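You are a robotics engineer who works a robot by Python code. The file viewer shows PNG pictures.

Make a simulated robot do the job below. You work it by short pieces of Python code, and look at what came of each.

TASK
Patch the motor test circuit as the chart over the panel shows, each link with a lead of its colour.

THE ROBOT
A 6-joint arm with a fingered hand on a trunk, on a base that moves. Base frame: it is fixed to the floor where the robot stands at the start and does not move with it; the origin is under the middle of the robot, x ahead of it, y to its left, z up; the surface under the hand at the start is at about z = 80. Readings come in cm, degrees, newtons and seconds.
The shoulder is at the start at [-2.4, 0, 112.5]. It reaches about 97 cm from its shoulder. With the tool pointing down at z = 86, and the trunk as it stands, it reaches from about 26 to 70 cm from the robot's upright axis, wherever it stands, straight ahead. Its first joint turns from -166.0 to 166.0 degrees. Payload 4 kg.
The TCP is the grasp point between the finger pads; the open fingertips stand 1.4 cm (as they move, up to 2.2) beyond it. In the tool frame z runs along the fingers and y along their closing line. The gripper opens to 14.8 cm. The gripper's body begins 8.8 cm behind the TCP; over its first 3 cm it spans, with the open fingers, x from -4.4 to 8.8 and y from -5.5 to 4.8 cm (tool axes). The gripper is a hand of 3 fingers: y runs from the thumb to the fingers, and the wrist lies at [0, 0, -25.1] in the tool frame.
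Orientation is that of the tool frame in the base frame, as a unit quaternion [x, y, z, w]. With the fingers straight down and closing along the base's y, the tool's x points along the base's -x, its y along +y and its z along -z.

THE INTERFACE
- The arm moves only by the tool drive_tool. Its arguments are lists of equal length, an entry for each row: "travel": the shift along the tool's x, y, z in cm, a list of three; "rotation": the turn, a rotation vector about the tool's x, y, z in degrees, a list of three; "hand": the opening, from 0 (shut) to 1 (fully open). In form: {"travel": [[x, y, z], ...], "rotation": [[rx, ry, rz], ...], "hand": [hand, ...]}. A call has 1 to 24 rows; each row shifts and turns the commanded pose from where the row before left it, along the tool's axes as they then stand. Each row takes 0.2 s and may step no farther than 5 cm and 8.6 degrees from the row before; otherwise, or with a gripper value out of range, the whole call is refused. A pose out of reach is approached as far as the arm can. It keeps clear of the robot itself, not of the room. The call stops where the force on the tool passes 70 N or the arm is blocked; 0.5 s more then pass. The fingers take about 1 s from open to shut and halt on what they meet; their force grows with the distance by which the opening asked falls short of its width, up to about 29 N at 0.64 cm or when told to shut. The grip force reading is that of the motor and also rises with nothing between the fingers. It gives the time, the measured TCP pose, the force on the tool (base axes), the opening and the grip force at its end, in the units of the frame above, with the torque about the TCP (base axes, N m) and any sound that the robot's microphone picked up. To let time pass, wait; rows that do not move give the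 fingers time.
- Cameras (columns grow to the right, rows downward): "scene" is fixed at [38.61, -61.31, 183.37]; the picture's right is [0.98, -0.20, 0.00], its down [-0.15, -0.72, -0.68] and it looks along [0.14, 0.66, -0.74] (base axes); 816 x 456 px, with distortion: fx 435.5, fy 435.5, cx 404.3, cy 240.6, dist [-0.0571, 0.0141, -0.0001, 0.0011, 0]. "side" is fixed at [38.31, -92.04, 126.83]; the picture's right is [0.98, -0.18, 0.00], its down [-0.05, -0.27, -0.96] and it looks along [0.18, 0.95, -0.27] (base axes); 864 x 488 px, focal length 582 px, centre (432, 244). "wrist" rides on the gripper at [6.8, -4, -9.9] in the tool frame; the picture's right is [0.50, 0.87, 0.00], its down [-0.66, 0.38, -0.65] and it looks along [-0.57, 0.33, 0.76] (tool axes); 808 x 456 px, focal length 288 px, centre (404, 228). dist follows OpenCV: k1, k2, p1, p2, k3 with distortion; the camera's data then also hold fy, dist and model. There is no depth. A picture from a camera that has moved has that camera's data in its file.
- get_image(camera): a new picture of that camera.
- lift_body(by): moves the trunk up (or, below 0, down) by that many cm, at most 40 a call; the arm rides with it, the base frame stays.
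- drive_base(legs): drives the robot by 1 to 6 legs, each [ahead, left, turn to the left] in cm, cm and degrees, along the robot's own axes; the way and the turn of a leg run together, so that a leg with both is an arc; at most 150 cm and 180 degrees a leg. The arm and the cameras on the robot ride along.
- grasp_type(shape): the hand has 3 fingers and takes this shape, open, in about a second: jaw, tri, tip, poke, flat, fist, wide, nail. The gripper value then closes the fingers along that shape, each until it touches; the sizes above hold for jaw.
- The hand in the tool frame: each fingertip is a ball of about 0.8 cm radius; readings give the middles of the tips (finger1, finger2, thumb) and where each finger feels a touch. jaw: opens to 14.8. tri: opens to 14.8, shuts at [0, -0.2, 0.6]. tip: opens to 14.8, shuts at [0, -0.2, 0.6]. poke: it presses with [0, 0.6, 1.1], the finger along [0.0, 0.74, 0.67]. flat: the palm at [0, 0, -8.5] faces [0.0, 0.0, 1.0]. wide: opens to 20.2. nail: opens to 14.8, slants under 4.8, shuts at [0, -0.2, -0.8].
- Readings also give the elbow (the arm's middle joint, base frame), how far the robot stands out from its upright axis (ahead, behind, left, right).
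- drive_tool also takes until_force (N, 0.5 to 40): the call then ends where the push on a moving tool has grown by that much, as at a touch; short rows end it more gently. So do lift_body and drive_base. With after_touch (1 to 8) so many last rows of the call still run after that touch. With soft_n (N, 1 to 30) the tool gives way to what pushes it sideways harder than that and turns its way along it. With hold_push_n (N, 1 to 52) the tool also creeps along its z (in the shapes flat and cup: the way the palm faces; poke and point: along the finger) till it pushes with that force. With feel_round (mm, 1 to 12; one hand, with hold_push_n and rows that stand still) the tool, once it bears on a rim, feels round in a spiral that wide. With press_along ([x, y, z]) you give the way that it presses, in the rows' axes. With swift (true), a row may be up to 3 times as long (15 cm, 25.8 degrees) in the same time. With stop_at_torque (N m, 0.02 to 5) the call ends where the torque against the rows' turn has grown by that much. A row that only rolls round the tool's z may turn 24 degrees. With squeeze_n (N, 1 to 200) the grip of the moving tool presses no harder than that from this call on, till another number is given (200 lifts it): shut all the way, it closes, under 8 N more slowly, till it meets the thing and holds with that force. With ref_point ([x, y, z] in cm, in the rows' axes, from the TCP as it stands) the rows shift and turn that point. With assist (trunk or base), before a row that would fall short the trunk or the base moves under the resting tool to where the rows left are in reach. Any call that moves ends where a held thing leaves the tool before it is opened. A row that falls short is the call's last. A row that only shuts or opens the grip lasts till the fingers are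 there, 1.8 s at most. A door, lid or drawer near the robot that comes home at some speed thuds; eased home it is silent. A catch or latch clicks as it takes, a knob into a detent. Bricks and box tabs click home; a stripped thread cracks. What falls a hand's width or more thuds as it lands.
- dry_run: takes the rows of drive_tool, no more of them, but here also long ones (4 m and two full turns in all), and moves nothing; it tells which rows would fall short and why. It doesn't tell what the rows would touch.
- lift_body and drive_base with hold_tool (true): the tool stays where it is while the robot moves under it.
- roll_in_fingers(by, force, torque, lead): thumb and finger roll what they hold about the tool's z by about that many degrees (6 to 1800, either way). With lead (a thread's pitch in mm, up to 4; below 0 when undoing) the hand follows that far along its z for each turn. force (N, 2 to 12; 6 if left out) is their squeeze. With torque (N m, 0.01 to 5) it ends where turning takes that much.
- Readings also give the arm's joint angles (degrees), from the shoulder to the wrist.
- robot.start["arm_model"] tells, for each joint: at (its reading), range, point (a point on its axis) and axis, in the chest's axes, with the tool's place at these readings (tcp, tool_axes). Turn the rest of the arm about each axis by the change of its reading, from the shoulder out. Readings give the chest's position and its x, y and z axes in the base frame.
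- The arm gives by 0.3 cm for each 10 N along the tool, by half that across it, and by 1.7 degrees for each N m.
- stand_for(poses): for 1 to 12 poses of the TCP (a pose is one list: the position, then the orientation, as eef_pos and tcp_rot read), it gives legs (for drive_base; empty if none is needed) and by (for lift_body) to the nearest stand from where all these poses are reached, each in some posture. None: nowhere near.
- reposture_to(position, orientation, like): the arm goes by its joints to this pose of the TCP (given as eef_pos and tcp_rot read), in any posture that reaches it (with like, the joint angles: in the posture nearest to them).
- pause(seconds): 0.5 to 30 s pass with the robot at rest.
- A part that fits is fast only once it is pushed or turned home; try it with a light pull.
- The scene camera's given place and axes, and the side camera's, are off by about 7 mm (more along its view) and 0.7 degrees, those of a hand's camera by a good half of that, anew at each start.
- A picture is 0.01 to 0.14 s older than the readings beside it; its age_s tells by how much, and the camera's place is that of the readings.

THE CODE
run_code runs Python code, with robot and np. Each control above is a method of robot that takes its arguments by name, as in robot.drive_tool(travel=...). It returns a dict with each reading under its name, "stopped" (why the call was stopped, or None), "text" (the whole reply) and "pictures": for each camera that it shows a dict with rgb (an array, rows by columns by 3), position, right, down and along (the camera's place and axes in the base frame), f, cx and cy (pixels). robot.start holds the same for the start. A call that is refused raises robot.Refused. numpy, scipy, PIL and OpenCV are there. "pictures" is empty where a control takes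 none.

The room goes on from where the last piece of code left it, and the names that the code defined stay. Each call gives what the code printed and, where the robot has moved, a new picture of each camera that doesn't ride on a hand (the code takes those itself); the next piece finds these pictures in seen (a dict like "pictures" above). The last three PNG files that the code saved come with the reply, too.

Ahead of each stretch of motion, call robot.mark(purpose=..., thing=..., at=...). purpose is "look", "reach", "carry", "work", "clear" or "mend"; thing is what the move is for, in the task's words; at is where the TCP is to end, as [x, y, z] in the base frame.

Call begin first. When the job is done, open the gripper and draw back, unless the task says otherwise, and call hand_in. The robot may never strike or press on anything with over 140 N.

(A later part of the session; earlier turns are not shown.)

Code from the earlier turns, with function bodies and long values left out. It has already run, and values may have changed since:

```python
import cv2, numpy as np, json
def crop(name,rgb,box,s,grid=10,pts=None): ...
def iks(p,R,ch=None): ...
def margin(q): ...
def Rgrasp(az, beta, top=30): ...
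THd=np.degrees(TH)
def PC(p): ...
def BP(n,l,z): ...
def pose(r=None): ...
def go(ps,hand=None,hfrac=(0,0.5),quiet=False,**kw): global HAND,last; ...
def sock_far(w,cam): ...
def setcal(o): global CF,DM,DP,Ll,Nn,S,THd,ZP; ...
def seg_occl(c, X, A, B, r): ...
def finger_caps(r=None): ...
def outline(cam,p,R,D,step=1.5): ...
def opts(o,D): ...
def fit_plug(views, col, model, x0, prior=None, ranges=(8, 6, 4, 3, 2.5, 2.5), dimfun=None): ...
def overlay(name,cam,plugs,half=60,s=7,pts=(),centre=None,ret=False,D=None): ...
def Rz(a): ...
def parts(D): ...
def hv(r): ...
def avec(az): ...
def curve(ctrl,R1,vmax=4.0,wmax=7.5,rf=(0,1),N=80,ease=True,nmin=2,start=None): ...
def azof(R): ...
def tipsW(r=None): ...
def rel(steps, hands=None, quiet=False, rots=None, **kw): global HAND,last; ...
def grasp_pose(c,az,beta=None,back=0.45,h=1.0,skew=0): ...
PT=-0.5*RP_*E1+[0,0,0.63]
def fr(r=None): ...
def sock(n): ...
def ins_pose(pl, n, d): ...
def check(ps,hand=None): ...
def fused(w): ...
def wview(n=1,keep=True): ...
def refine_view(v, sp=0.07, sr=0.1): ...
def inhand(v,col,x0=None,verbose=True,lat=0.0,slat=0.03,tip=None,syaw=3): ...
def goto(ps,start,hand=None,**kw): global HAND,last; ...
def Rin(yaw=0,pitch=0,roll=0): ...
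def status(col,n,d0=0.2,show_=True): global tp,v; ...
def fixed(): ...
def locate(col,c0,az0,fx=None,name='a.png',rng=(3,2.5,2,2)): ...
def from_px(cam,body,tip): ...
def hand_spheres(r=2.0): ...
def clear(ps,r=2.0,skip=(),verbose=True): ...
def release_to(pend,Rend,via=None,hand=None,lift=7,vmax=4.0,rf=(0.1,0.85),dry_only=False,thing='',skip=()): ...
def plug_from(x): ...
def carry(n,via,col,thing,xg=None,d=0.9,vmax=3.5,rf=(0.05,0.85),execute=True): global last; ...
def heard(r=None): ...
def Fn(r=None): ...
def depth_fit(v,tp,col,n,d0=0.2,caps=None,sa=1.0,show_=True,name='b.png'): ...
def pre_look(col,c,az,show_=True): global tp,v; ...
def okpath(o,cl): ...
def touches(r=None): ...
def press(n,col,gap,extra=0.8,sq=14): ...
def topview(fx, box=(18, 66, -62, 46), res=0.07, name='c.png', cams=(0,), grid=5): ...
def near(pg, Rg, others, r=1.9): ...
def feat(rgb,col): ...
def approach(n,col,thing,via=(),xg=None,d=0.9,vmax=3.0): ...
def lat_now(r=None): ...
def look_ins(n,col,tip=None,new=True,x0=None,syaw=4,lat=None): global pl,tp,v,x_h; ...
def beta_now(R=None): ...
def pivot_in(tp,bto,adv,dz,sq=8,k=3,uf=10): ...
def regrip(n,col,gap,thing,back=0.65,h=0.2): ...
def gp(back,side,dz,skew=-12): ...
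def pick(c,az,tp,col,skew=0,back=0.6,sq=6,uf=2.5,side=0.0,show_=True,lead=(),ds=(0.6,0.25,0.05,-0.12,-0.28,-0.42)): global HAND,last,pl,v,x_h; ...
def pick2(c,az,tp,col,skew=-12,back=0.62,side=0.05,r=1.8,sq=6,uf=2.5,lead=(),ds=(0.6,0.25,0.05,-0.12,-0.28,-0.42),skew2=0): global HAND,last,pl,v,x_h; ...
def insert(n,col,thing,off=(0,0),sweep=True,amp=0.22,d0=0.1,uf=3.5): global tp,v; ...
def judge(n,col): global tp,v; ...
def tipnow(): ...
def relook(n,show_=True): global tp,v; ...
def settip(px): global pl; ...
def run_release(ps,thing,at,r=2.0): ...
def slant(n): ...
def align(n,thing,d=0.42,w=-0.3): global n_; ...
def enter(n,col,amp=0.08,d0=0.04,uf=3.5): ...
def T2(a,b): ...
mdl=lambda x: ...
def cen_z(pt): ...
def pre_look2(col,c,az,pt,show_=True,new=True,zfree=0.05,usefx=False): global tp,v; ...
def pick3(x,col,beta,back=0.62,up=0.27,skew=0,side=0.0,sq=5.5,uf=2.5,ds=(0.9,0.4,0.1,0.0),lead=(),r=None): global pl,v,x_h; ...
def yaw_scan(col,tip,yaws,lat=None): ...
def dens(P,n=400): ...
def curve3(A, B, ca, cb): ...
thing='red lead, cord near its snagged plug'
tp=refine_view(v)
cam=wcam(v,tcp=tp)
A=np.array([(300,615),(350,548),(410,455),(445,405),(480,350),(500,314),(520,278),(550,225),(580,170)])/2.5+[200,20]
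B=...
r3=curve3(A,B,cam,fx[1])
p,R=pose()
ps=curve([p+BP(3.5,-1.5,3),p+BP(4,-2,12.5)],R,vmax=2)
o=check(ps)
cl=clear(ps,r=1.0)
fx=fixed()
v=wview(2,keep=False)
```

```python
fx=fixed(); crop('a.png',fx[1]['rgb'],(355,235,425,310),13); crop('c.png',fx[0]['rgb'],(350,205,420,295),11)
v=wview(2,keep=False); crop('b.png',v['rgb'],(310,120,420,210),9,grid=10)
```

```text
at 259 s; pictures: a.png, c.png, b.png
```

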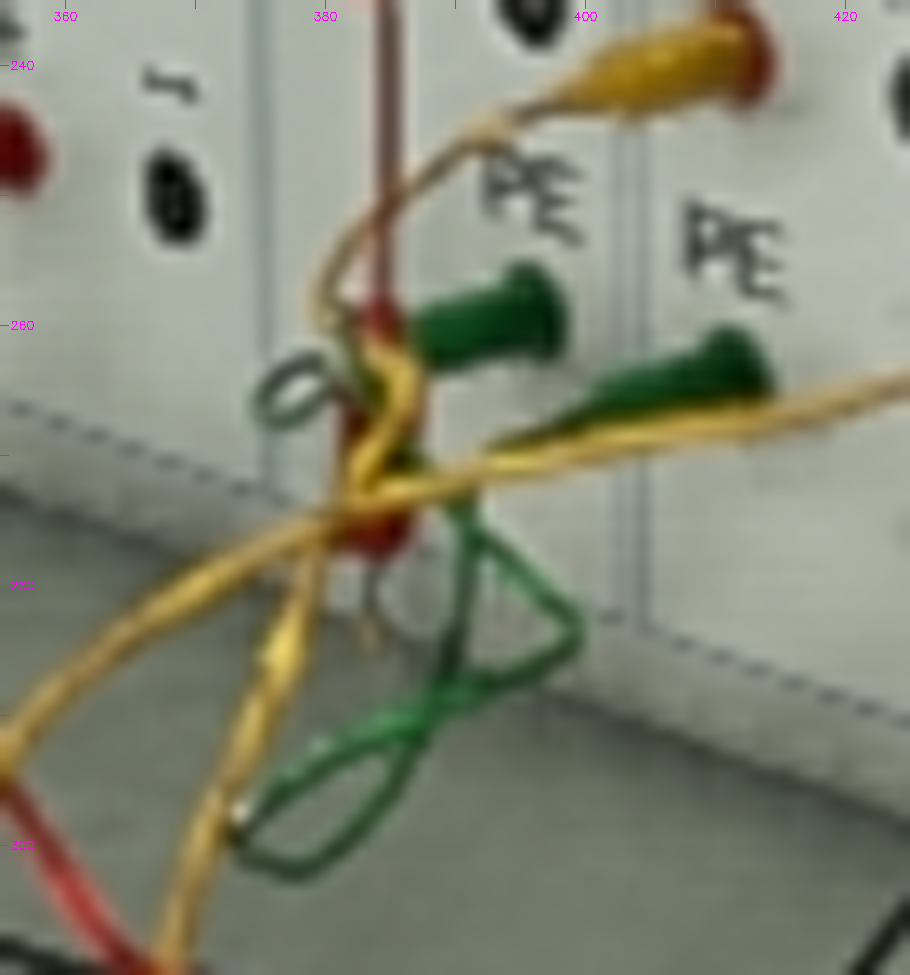

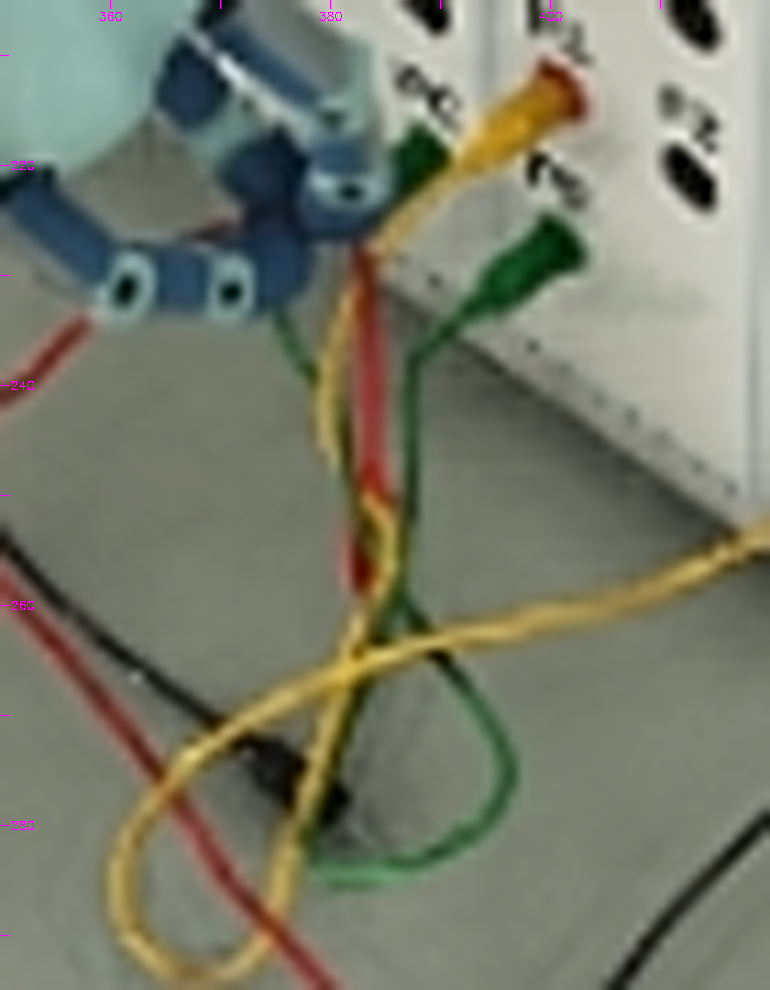

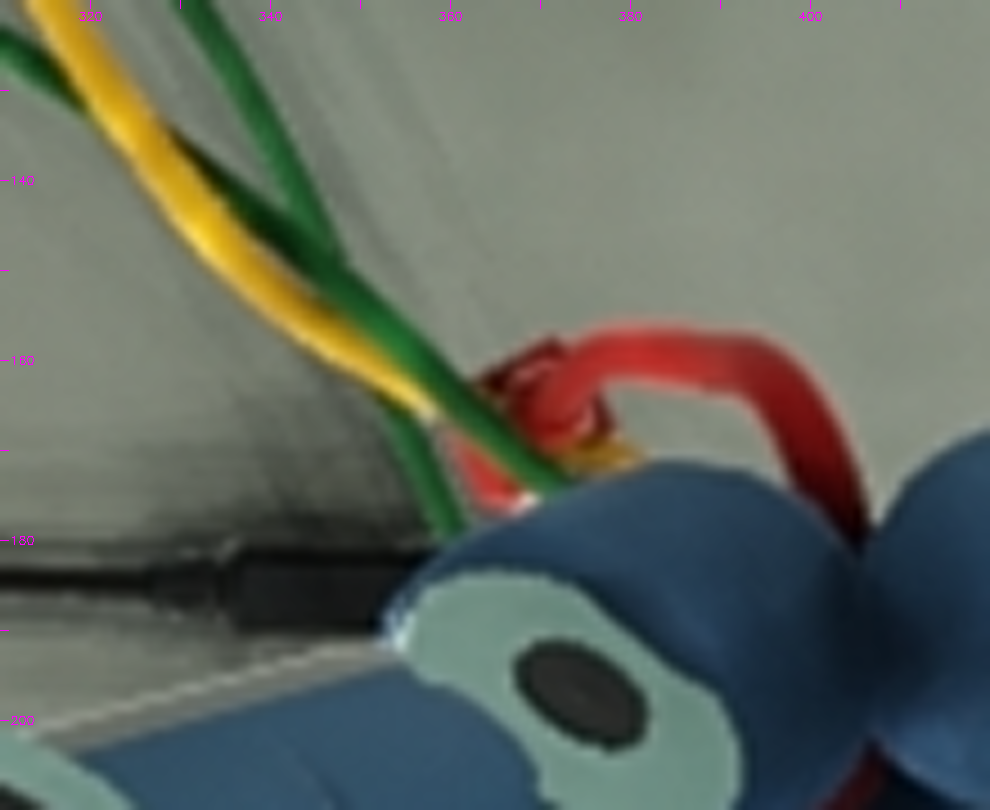

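```python
p,R=pose(); R1=Rgrasp(THd-35,48,top=0); ps=curve([p+BP(0,-2,4),p+BP(-4,-9,6)],R1,vmax=2); o=check(ps); cl=clear(ps,r=1.0)
if okpath(o,cl):
    robot.mark(purpose='mend',thing=thing,at=ps[-1][0].tolist()); go(ps,until_force=2.5)
fx=fixed(); crop('a.png',fx[1]['rgb'],(305,165,475,370),5); crop('c.png',fx[0]['rgb'],(330,190,460,340),6)
v=wview(2,keep=False); crop('b.png',v['rgb'],(200,20,620,400),2.3,grid=20)
```

```text
rows 7 end [-37.  -0. 129. 106. -29.   9.] max err 0.01 min margin 18.0 min|j6| 26.0 max step 3.0
clearance {'panel': 10.9, 'table': 22.3, 'plugs': 14.2} {'panel': (0, np.int64(35)), 'table': (0, np.int64(10)), 'plugs': (0, ('F1', 20))}
stopped: None | t=264.1 eef_pos=[49.34, 8.48, 109.26] contact_force=[0.0, -0.6, -0.2] torque=[0.03, 0.0, -0.01] finger_gap=0.0 grip_force=9.3 fingertips=[[0.9, 0.44, 0.8], [-0.78, 0.52, 0.74], [0.06, -0.7, 0.68]] joint angles=[-37.2, -0.8, 0.0, 129.5, 105.2, -28.8, 9.1]
    ["joints allow a turn about the tool's z of: [160.0, -180.0]"]
at 265 s; pictures: scene, side, a.png, c.png, b.png
```

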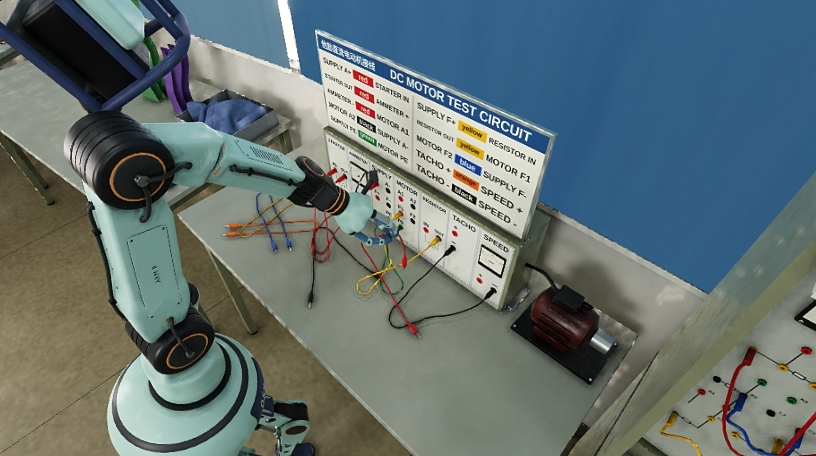

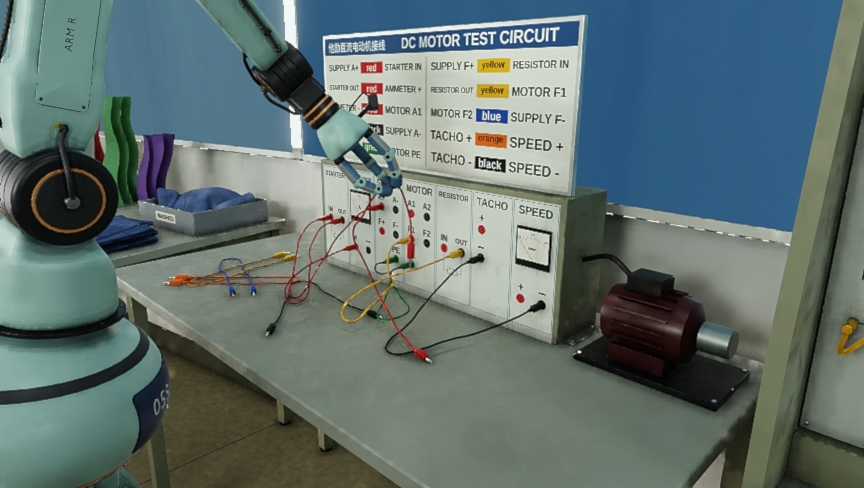

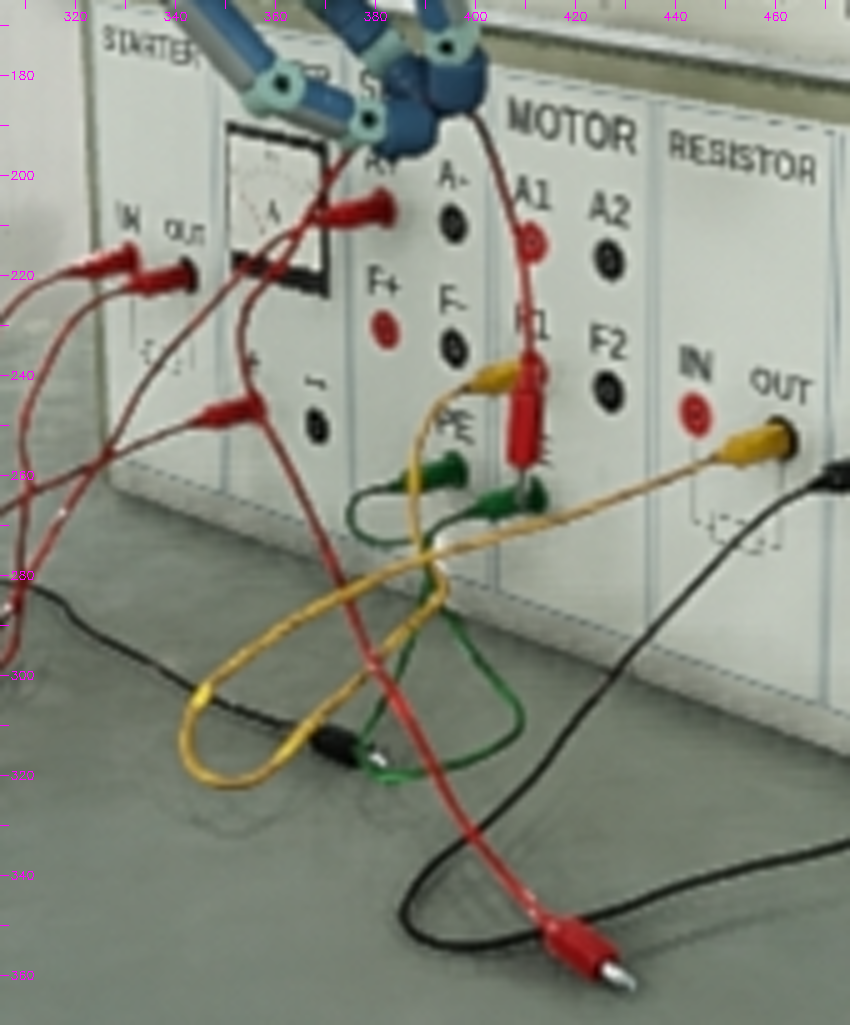

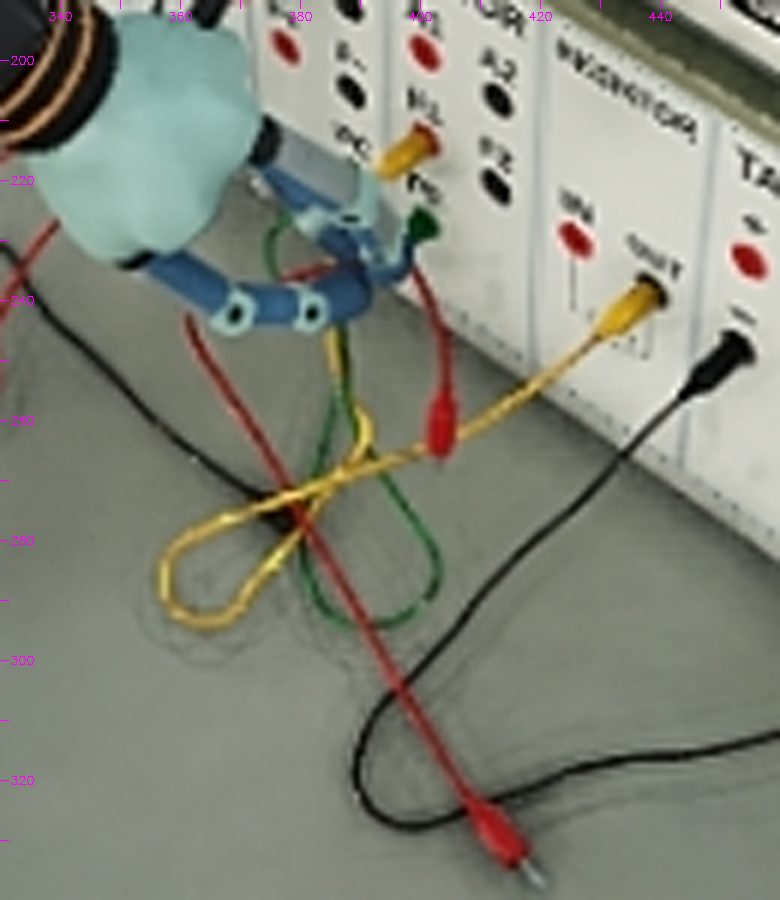

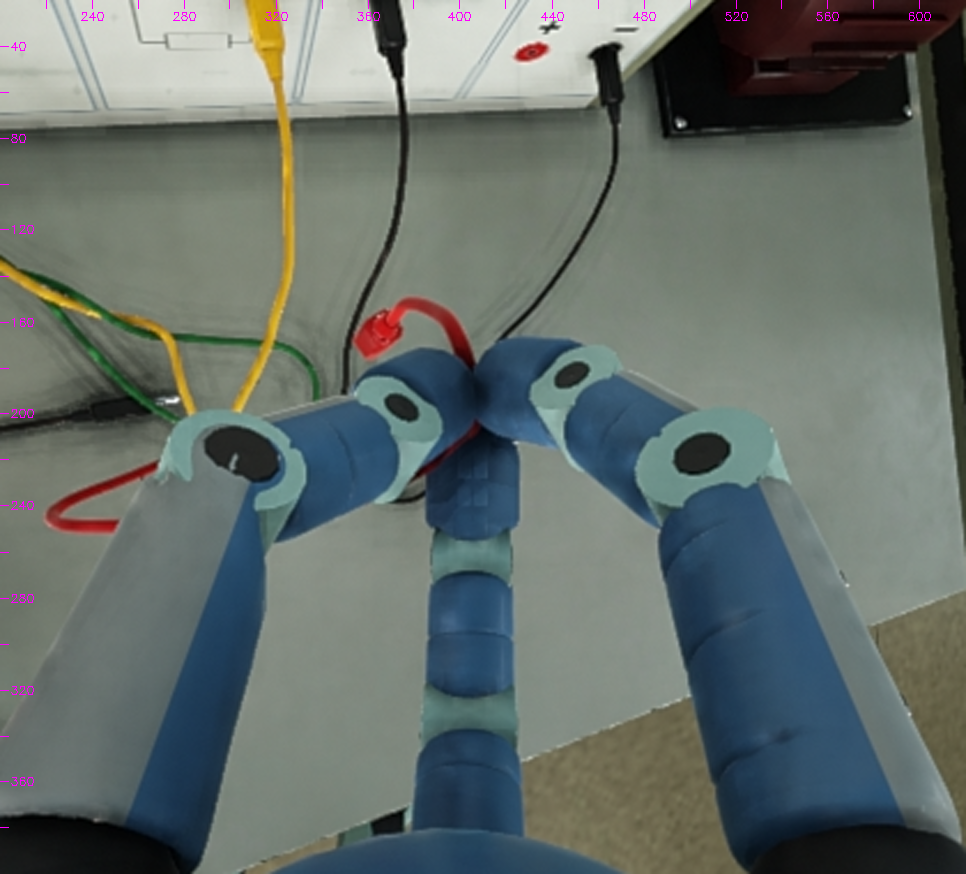

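```python
p,R=pose(); R1=Rgrasp(THd-78,50,top=0)
ps=curve([BP(38,-30,109),BP(33,-35,104),BP(32.5,-34,95.5)],R1,vmax=3,rf=(0,0.9))
ps+=curve([BP(32,-32.5,89),BP(31,-28,84),BP(30,-23.5,83.3)],R1,vmax=3,start=ps[-1])
o=check(ps); cl=clear(ps,r=1.0); print(clear(ps[-1:],r=1.8))
if o[:,6].max()<0.1 and o[:,7].min()>2:
    robot.mark(purpose='mend',thing=thing,at=ps[-1][0].tolist()); go(ps)
fx=fixed(); topview(fx,box=(20,64,-48,12),res=0.055,cams=(0,)); crop('a.png',fx[1]['rgb'],(255,245,465,420),5)
```

```text
rows 17 end [-41.  38. 141.  80. -45.  95.] max err 0.0 min margin 6.0 min|j6| 29.0 max step 8.0
clearance {'panel': 16.8, 'table': 1.4, 'plugs': 20.4} {'panel': (0, np.int64(35)), 'table': (16, np.int64(10)), 'plugs': (0, ('R_OUT', 20))}
clearance {'panel': 28.5, 'table': 1.0, 'plugs': 23.9} {'panel': (0, np.int64(35)), 'table': (0, np.int64(10)), 'plugs': (0, ('R_OUT', 35))}
{'panel': 28.5, 'table': 1.0, 'plugs': 23.9}
stopped: None | t=268.5 eef_pos=[38.13, -2.23, 83.31] contact_force=[-0.6, 0.5, 0.6] torque=[-0.02, 0.0, -0.02] finger_gap=0.0 grip_force=9.5 fingertips=[[0.95, 0.31, 0.78], [-0.78, 0.52, 0.74], [0.06, -0.7, 0.68]] joint angles=[-40.7, 37.9, 0.0, 140.9, 80.0, -45.8, 96.1]
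    ["joints allow a turn about the tool's z of: [70.0, -260.0]"]
at 268 s; pictures: scene, side, c.png, a.png
```

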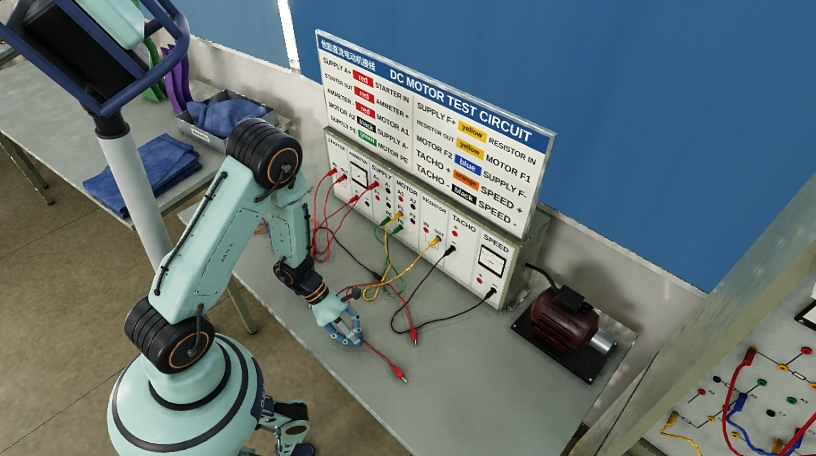

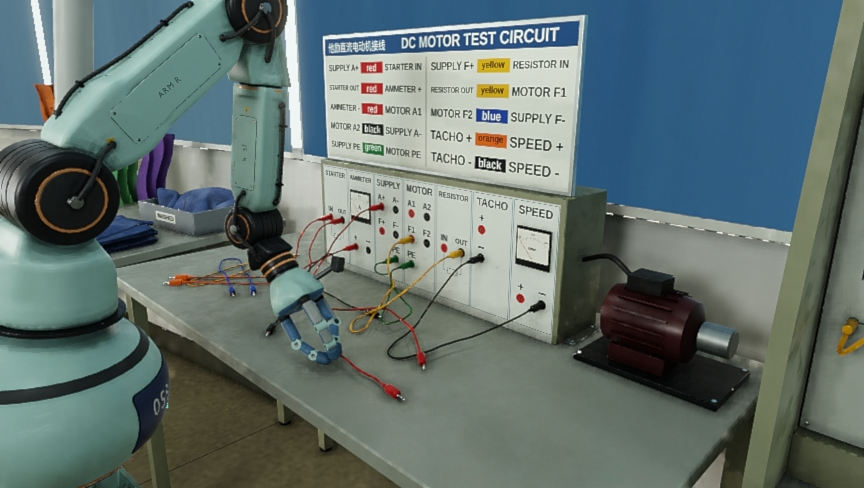

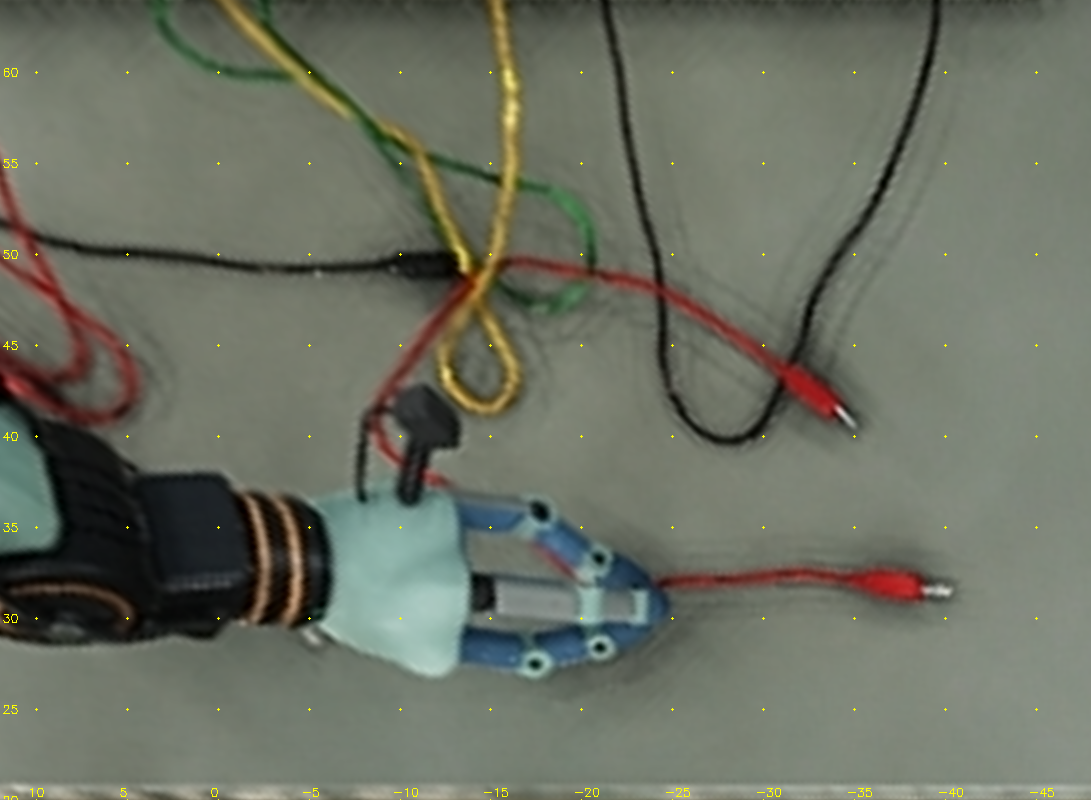

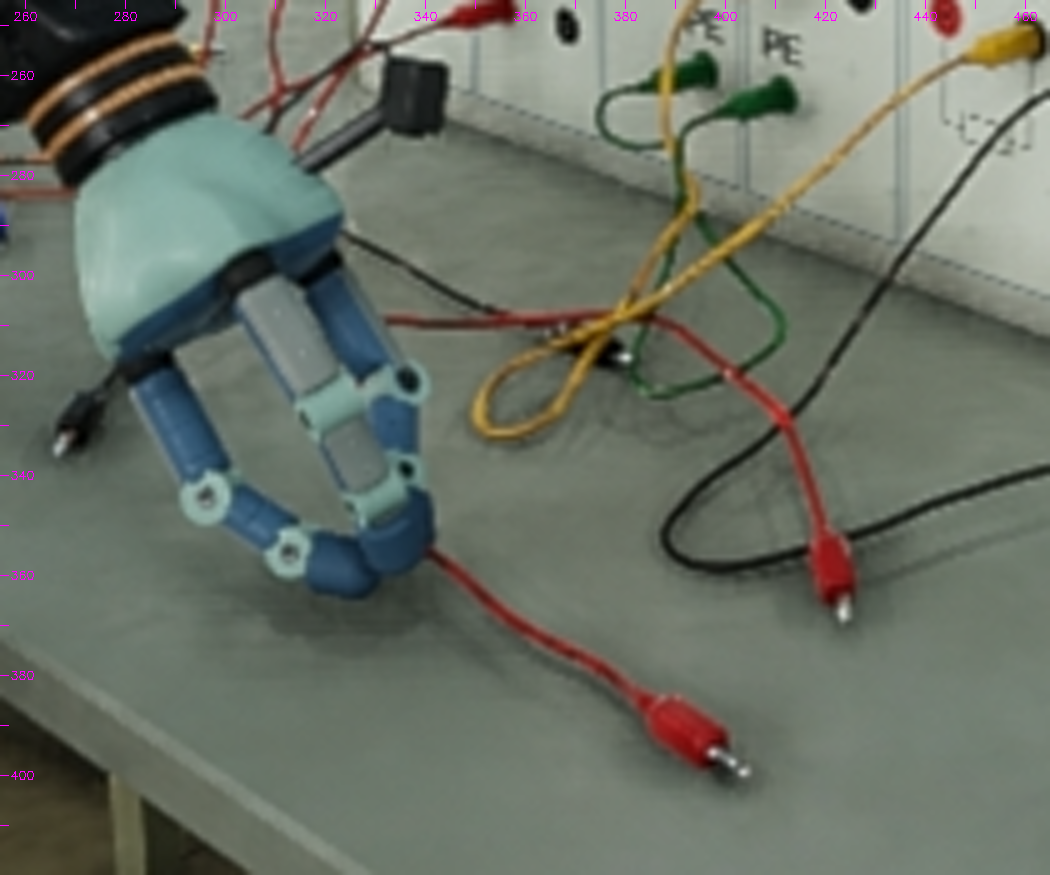

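```python
col='black'
c,az=locate(col,BP(49.4,-11.6,ZP),THd-90,fx,name='a.png')
for beta,sk in ((45,0),(55,0),(45,15),(52,15),(60,10)):
    pg,Rg=grasp_pose(c,az,beta=beta,back=0.6,skew=sk); print(beta,sk,[(q.round(),round(margin(q))) for q in iks(pg,Rg)],'cam',PC(pg+Rg@[7.6,-4.4,-10.9]).round(1)); clear([(pg,Rg),(pg+[0,0,2],Rg)])
```

```text
plug at [47.13 18.44 80.6 ] panel [ 49.27 -11.54  80.6 ] az -55.4 rel -90.0 {'n': 25, 'of': 36, 'inl': 22, 'mad': 0.22}
45 0 [(array([-53.,  56.,  89., 124., -64.,  30.]), 40), (array([ -53.,   56.,   89.,  -56.,   64., -150.]), 22)] cam [56.9 -6.4 92.8]
clearance {'panel': 5.7, 'table': 0.0, 'plugs': 0.8} {'panel': (0, np.int64(35)), 'table': (0, np.int64(10)), 'plugs': (0, ('F1', 35))}
55 0 [(array([-50.,  51.,  93., 129., -55.,  25.]), 35), (array([ -49.,   51.,   93.,  -51.,   55., -155.]), 17)] cam [56.9 -8.5 93.4]
clearance {'panel': 5.7, 'table': 0.0, 'plugs': 1.3} {'panel': (0, np.int64(35)), 'table': (0, np.int64(10)), 'plugs': (0, ('F1', 35))}
45 15 [(array([-54.,  52., 100., 111., -56.,  32.]), 47), (array([ -54.,   52.,  100.,  -69.,   56., -148.]), 24)] cam [55.5 -4.6 92.8]
clearance {'panel': 7.1, 'table': 0.0, 'plugs': 2.6} {'panel': (0, np.int64(35)), 'table': (0, np.int64(10)), 'plugs': (0, ('F1', 35))}
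52 15 [(array([-51.,  49., 101., 114., -50.,  27.]), 46), (array([ -51.,   49.,  101.,  -66.,   50., -153.]), 19)] cam [55.8 -6.  93.3]
clearance {'panel': 6.8, 'table': 0.0, 'plugs': 1.9} {'panel': (1, np.int64(35)), 'table': (0, np.int64(10)), 'plugs': (0, ('F1', 35))}
60 10 [(array([-48.,  47., 100., 125., -45.,  19.]), 39), (array([ -48.,   47.,  100.,  -55.,   45., -161.]), 11)] cam [56.5 -8.3 93.6]
clearance {'panel': 6.1, 'table': 0.1, 'plugs': 1.5} {'panel': (1, np.int64(35)), 'table': (0, np.int64(10)), 'plugs': (0, ('F1', 35))}
at 268 s; pictures: a.png
```

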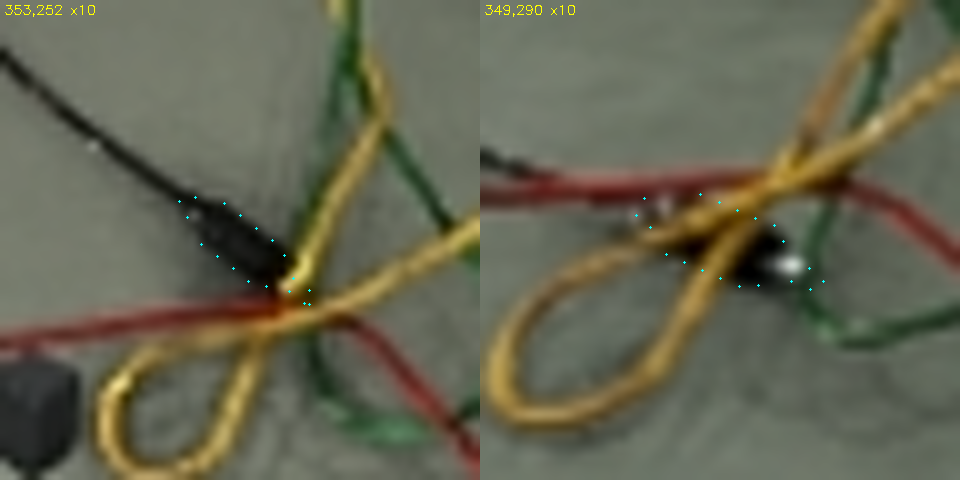

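```python
thing='black lead, plug lying under the loops'
pg,Rg=grasp_pose(c,az,beta=48,back=0.8,skew=10); pre=pg+[0,0,1.8]-0.6*avec(az)
ps,o,cl=release_to(pre,Rg,via=[BP(42,-6,95),pre+[0,0,5]-4*avec(az)],lift=6,rf=(0.15,0.85),vmax=3.5)
for i,(a,b) in enumerate(ps): print(i,PC(a).round(1),o[i,:6].round())
if okpath(o,cl):
    robot.mark(purpose='reach',thing=thing,at=pg.tolist()); go(ps,[hv(1.6),hv(1.8)]+[hv(1.95)]*(len(ps)-2)); c,az=pre_look(col,c,az)
fx=fixed(); topview(fx,box=(20,64,-48,12),res=0.055,cams=(0,))
```

```text
rows 13 end [-53.  50.  97. 119. -57.  28.] max err 0.02 min margin 6.0 min|j6| 46.0 max step 10.0
clearance {'panel': 6.5, 'table': 1.8, 'plugs': 2.4} {'panel': (9, np.int64(35)), 'table': (9, np.int64(10)), 'plugs': (9, ('F1', 35))}
0 [ 30.1 -23.5  83.3] [-41.  38. 141.  80. -46.  95.]
1 [ 30.  -23.   83.9] [-42.  37. 141.  82. -46.  94.]
2 [ 30.1 -21.7  85.2] [-44.  34. 141.  87. -46.  92.]
3 [ 31.1 -19.4  87.1] [-48.  32. 139.  95. -46.  85.]
4 [ 32.8 -17.1  88.5] [-52.  30. 136. 103. -48.  75.]
5 [ 34.8 -14.9  89.6] [-54.  30. 131. 110. -50.  66.]
6 [ 37.1 -12.8  90.3] [-56.  32. 126. 115. -52.  58.]
7 [ 39.7 -10.9  90.6] [-57.  34. 119. 118. -55.  50.]
8 [42.4 -9.3 90.4] [-58.  37. 113. 121. -57.  43.]
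9 [45.3 -8.3 89.4] [-58.  41. 106. 122. -59.  35.]
10 [47.8 -8.3 87.5] [-57.  45. 100. 122. -59.  28.]
11 [49.2 -9.5 84.9] [-55.  49.  97. 120. -58.  27.]
12 [ 49.3 -10.3  83.8] [-53.  50.  97. 119. -57.  28.]
stopped: None | t=272.2 eef_pos=[46.45, 19.45, 83.46] contact_force=[0.0, -0.5, 0.5] torque=[-0.01, 0.02, 0.01] finger_gap=2.34 grip_force=0.1 fingertips=[[1.63, 0.9, 0.63], [-1.69, 0.96, 0.57], [0.06, -1.99, 0.58]] joint angles=[-53.5, 50.3, 0.0, 97.6, 118.5, -56.9, 27.8]
    ["joints allow a turn about the tool's z of: [140.0, -200.0]"]
wrist fit [ 47.23  18.52 -53.89] {'n': 39, 'of': 55, 'inl': 39, 'mad': 0.11} moved by [0.1  0.09] 1.5
at 272 s; pictures: scene, side, b.png, c.png
```

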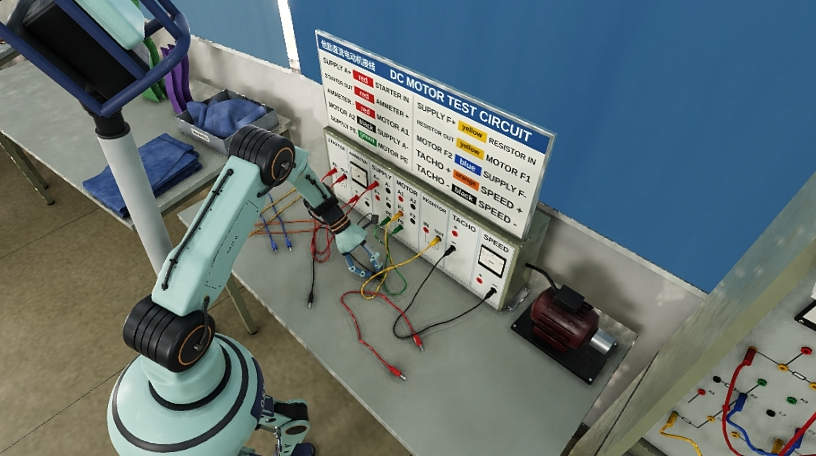

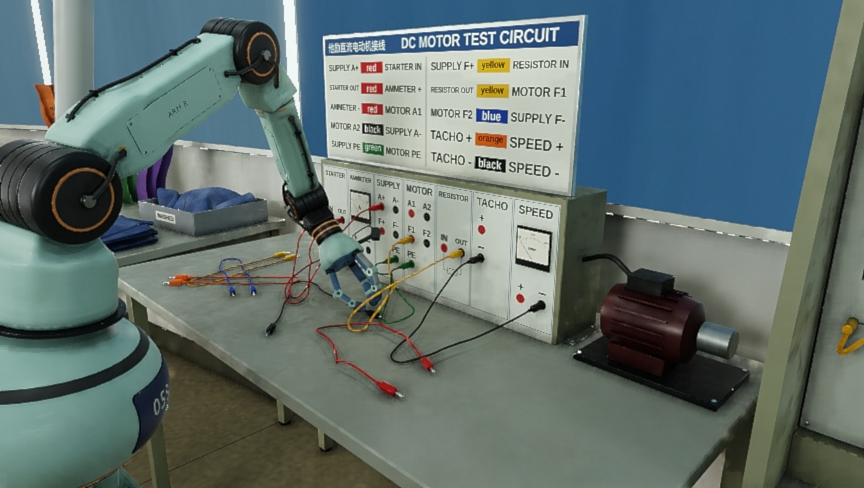

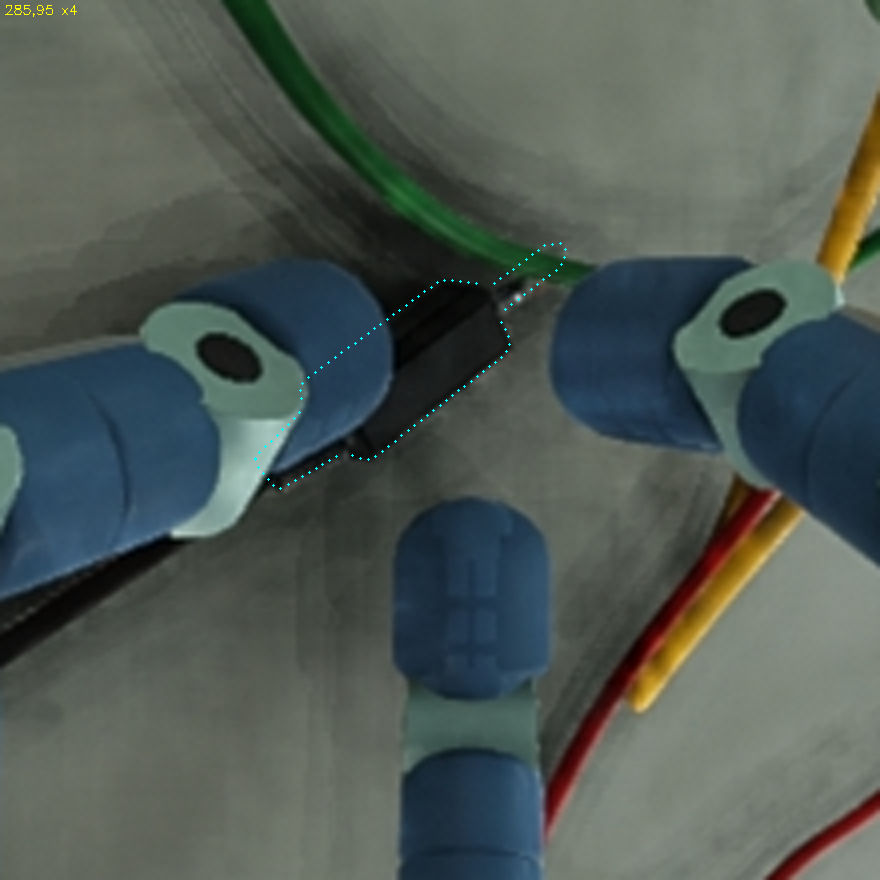

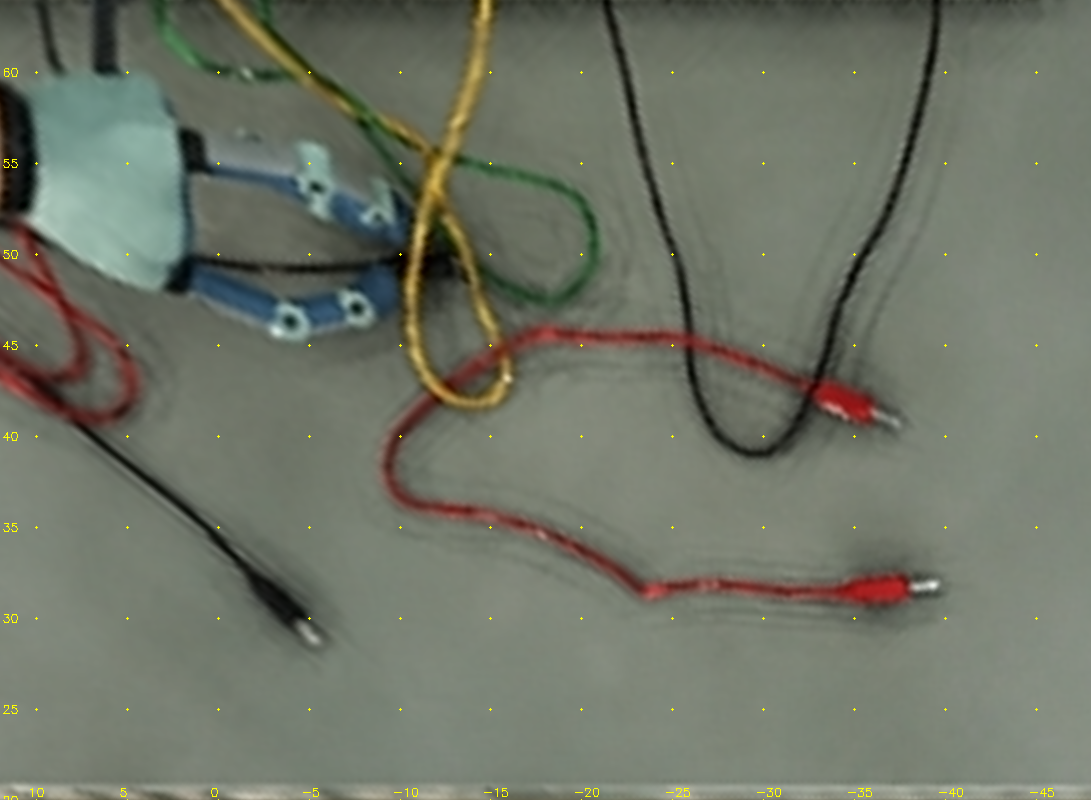

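```python
xK=np.r_[c,az-1,0,0]
ok=pick3(xK,col,48,back=0.7,up=0.42,skew=7,sq=5.5,lead=[(tp[0]+[0,0,-0.5]+0.4*avec(az),tp[1])],ds=(0.7,0.3,0.1,0.0)); print(ok)
if ok:
    p,R=pose(); R1=Rgrasp(THd-118,48); pe=BP(28.3,-15.5,81.1)-R1@PT
    ps=curve([p+BP(0,5,1.2),BP(43,-2,86),BP(33,-10,87),pe+[0,0,2],pe],R1,vmax=3,rf=(0.2,0.9)); o=check(ps); cl=clear(ps,r=1.4)
    for i,(a,b) in enumerate(ps): print(i,PC(a).round(1),o[i,:6].round())
```

```text
stopped: None | t=274.7 eef_pos=[46.96, 19.03, 82.13] contact_force=[0.3, 0.1, -0.6] torque=[0.0, 0.01, -0.01] finger_gap=1.31 grip_force=5.4 fingertips=[[0.45, 0.17, 0.2], [-1.09, 0.75, 0.43], [0.0, -1.45, 0.45]] joint angles=[-52.5, 52.4, 0.0, 95.8, 119.0, -56.7, 29.1]
    ['mean force: [0.06, -0.06, 0.22]', 'touch: [-, [-0.84, 0.2, 0.63], [-0.36, -0.84, 0.6]]', "joints allow a turn about the tool's z of: [140.0, -200.0]"]
TCP over plan 0.13 tips z [82.3  81.43 81.32] r [0.48 1.32 1.45] [None, [-0.84, 0.2, 0.63], [-0.36, -0.84, 0.6]]
in hand [  1.69   0.03  -0.94   4.46 -27.74   1.12] {'n': 9, 'of': 26, 'inl': 8, 'mad': 0.18}
expected [  0.78  -0.09  -0.23  -7.24 -14.89   0.  ]
True
rows 11 end [-49.  44. 121. 134. -53.  56.] max err 0.0 min margin 26.0 min|j6| 53.0 max step 4.0
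clearance {'panel': 6.4, 'table': 0.3, 'plugs': 2.1} {'panel': (0, np.int64(35)), 'table': (10, np.int64(10)), 'plugs': (0, ('F1', 35))}
0 [49.2 -9.5 82.5] [-54.  52.  95. 121. -58.  29.]
1 [47.7 -7.4 83.5] [-57.  51.  97. 122. -59.  30.]
2 [45.2 -6.5 84.3] [-58.  49.  99. 126. -61.  33.]
3 [42.5 -6.6 84.9] [-59.  48. 102. 129. -61.  36.]
4 [39.8 -7.3 85.3] [-59.  46. 106. 131. -61.  40.]
5 [37.2 -8.5 85.4] [-58.  44. 110. 132. -60.  43.]
6 [ 34.8 -10.   85.3] [-57.  43. 113. 133. -59.  46.]
7 [ 32.6 -11.6  84.9] [-55.  42. 117. 134. -58.  49.]
8 [ 30.5 -13.4  84.3] [-53.  42. 119. 134. -56.  52.]
9 [ 28.7 -15.1  83.1] [-49.  43. 121. 136. -54.  54.]
10 [ 28.2 -15.6  82.1] [-49.  44. 121. 134. -53.  56.]
at 275 s; pictures: scene, side, a.png
```

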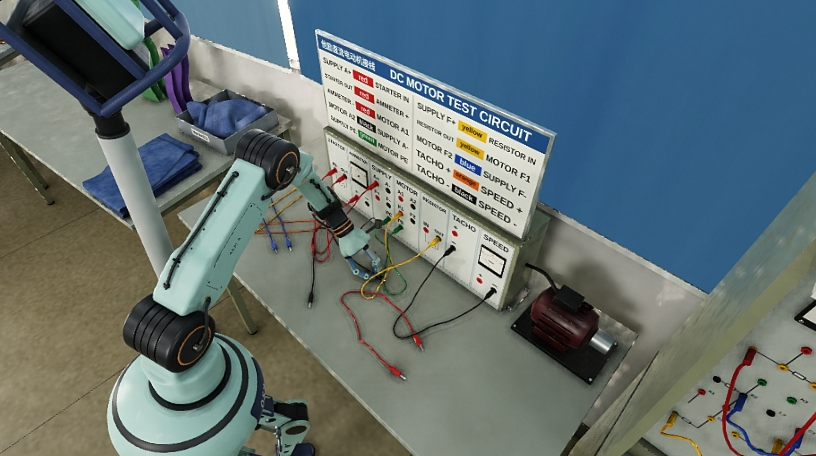

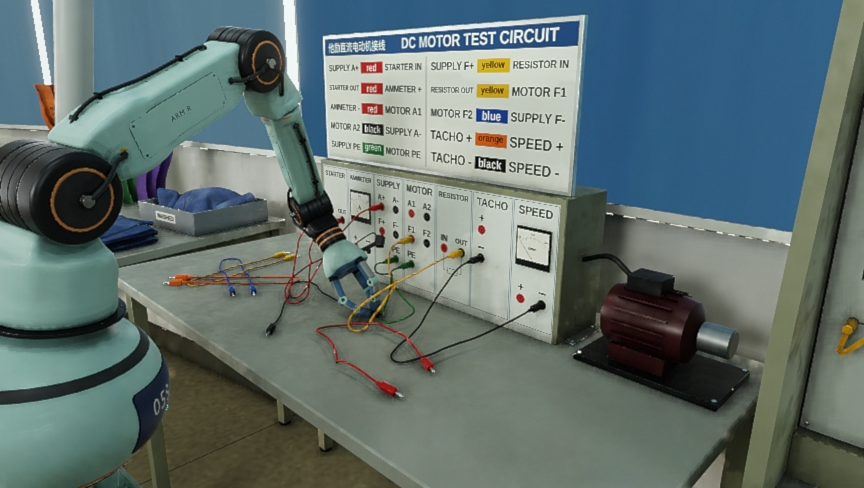

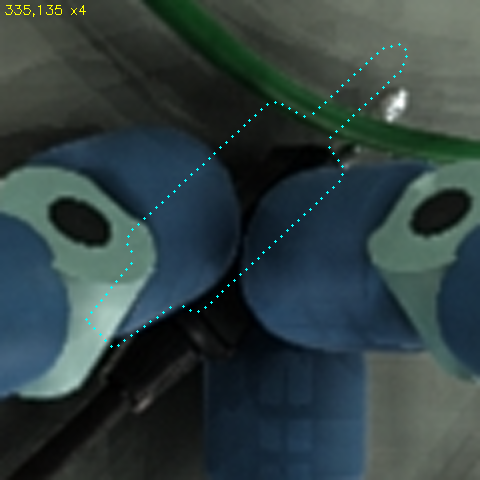

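```python
ps=curve([p+BP(0,6,1.0),BP(43,0,87),BP(33,-8,88),pe+[0,0,2],pe+[0,0,0.05]],R1,vmax=3,rf=(0.2,0.9)); o=check(ps); cl=clear(ps,r=1.4)
robot.mark(purpose='carry',thing=thing,at=pe.tolist()); go(ps)
fx=fixed(); topview(fx,box=(20,64,-48,22),res=0.06,cams=(0,))
v=wview(1,keep=False); crop('b.png',v['rgb'],(285,95,505,315),4,grid=20)
```

```text
rows 12 end [-49.  44. 121. 134. -53.  56.] max err 0.0 min margin 26.0 min|j6| 53.0 max step 4.0
clearance {'panel': 6.3, 'table': 0.4, 'plugs': 2.0} {'panel': (0, np.int64(35)), 'table': (11, np.int64(10)), 'plugs': (0, ('F1', 35))}
stopped: None | t=277.5 eef_pos=[31.81, 3.12, 82.16] contact_force=[0.9, -0.3, 0.6] torque=[0.01, 0.0, 0.03] finger_gap=1.25 grip_force=5.1 fingertips=[[0.33, 0.16, 0.22], [-1.1, 0.69, 0.47], [0.0, -1.45, 0.45]] joint angles=[-48.7, 44.1, 0.0, 121.4, 134.4, -52.7, 56.1]
    ['touch: [-, [-0.76, 0.18, 0.63], [-0.3, -0.92, 0.44]]', "joints allow a turn about the tool's z of: [110.0, -220.0]"]
at 277 s; pictures: scene, side, c.png, b.png
```

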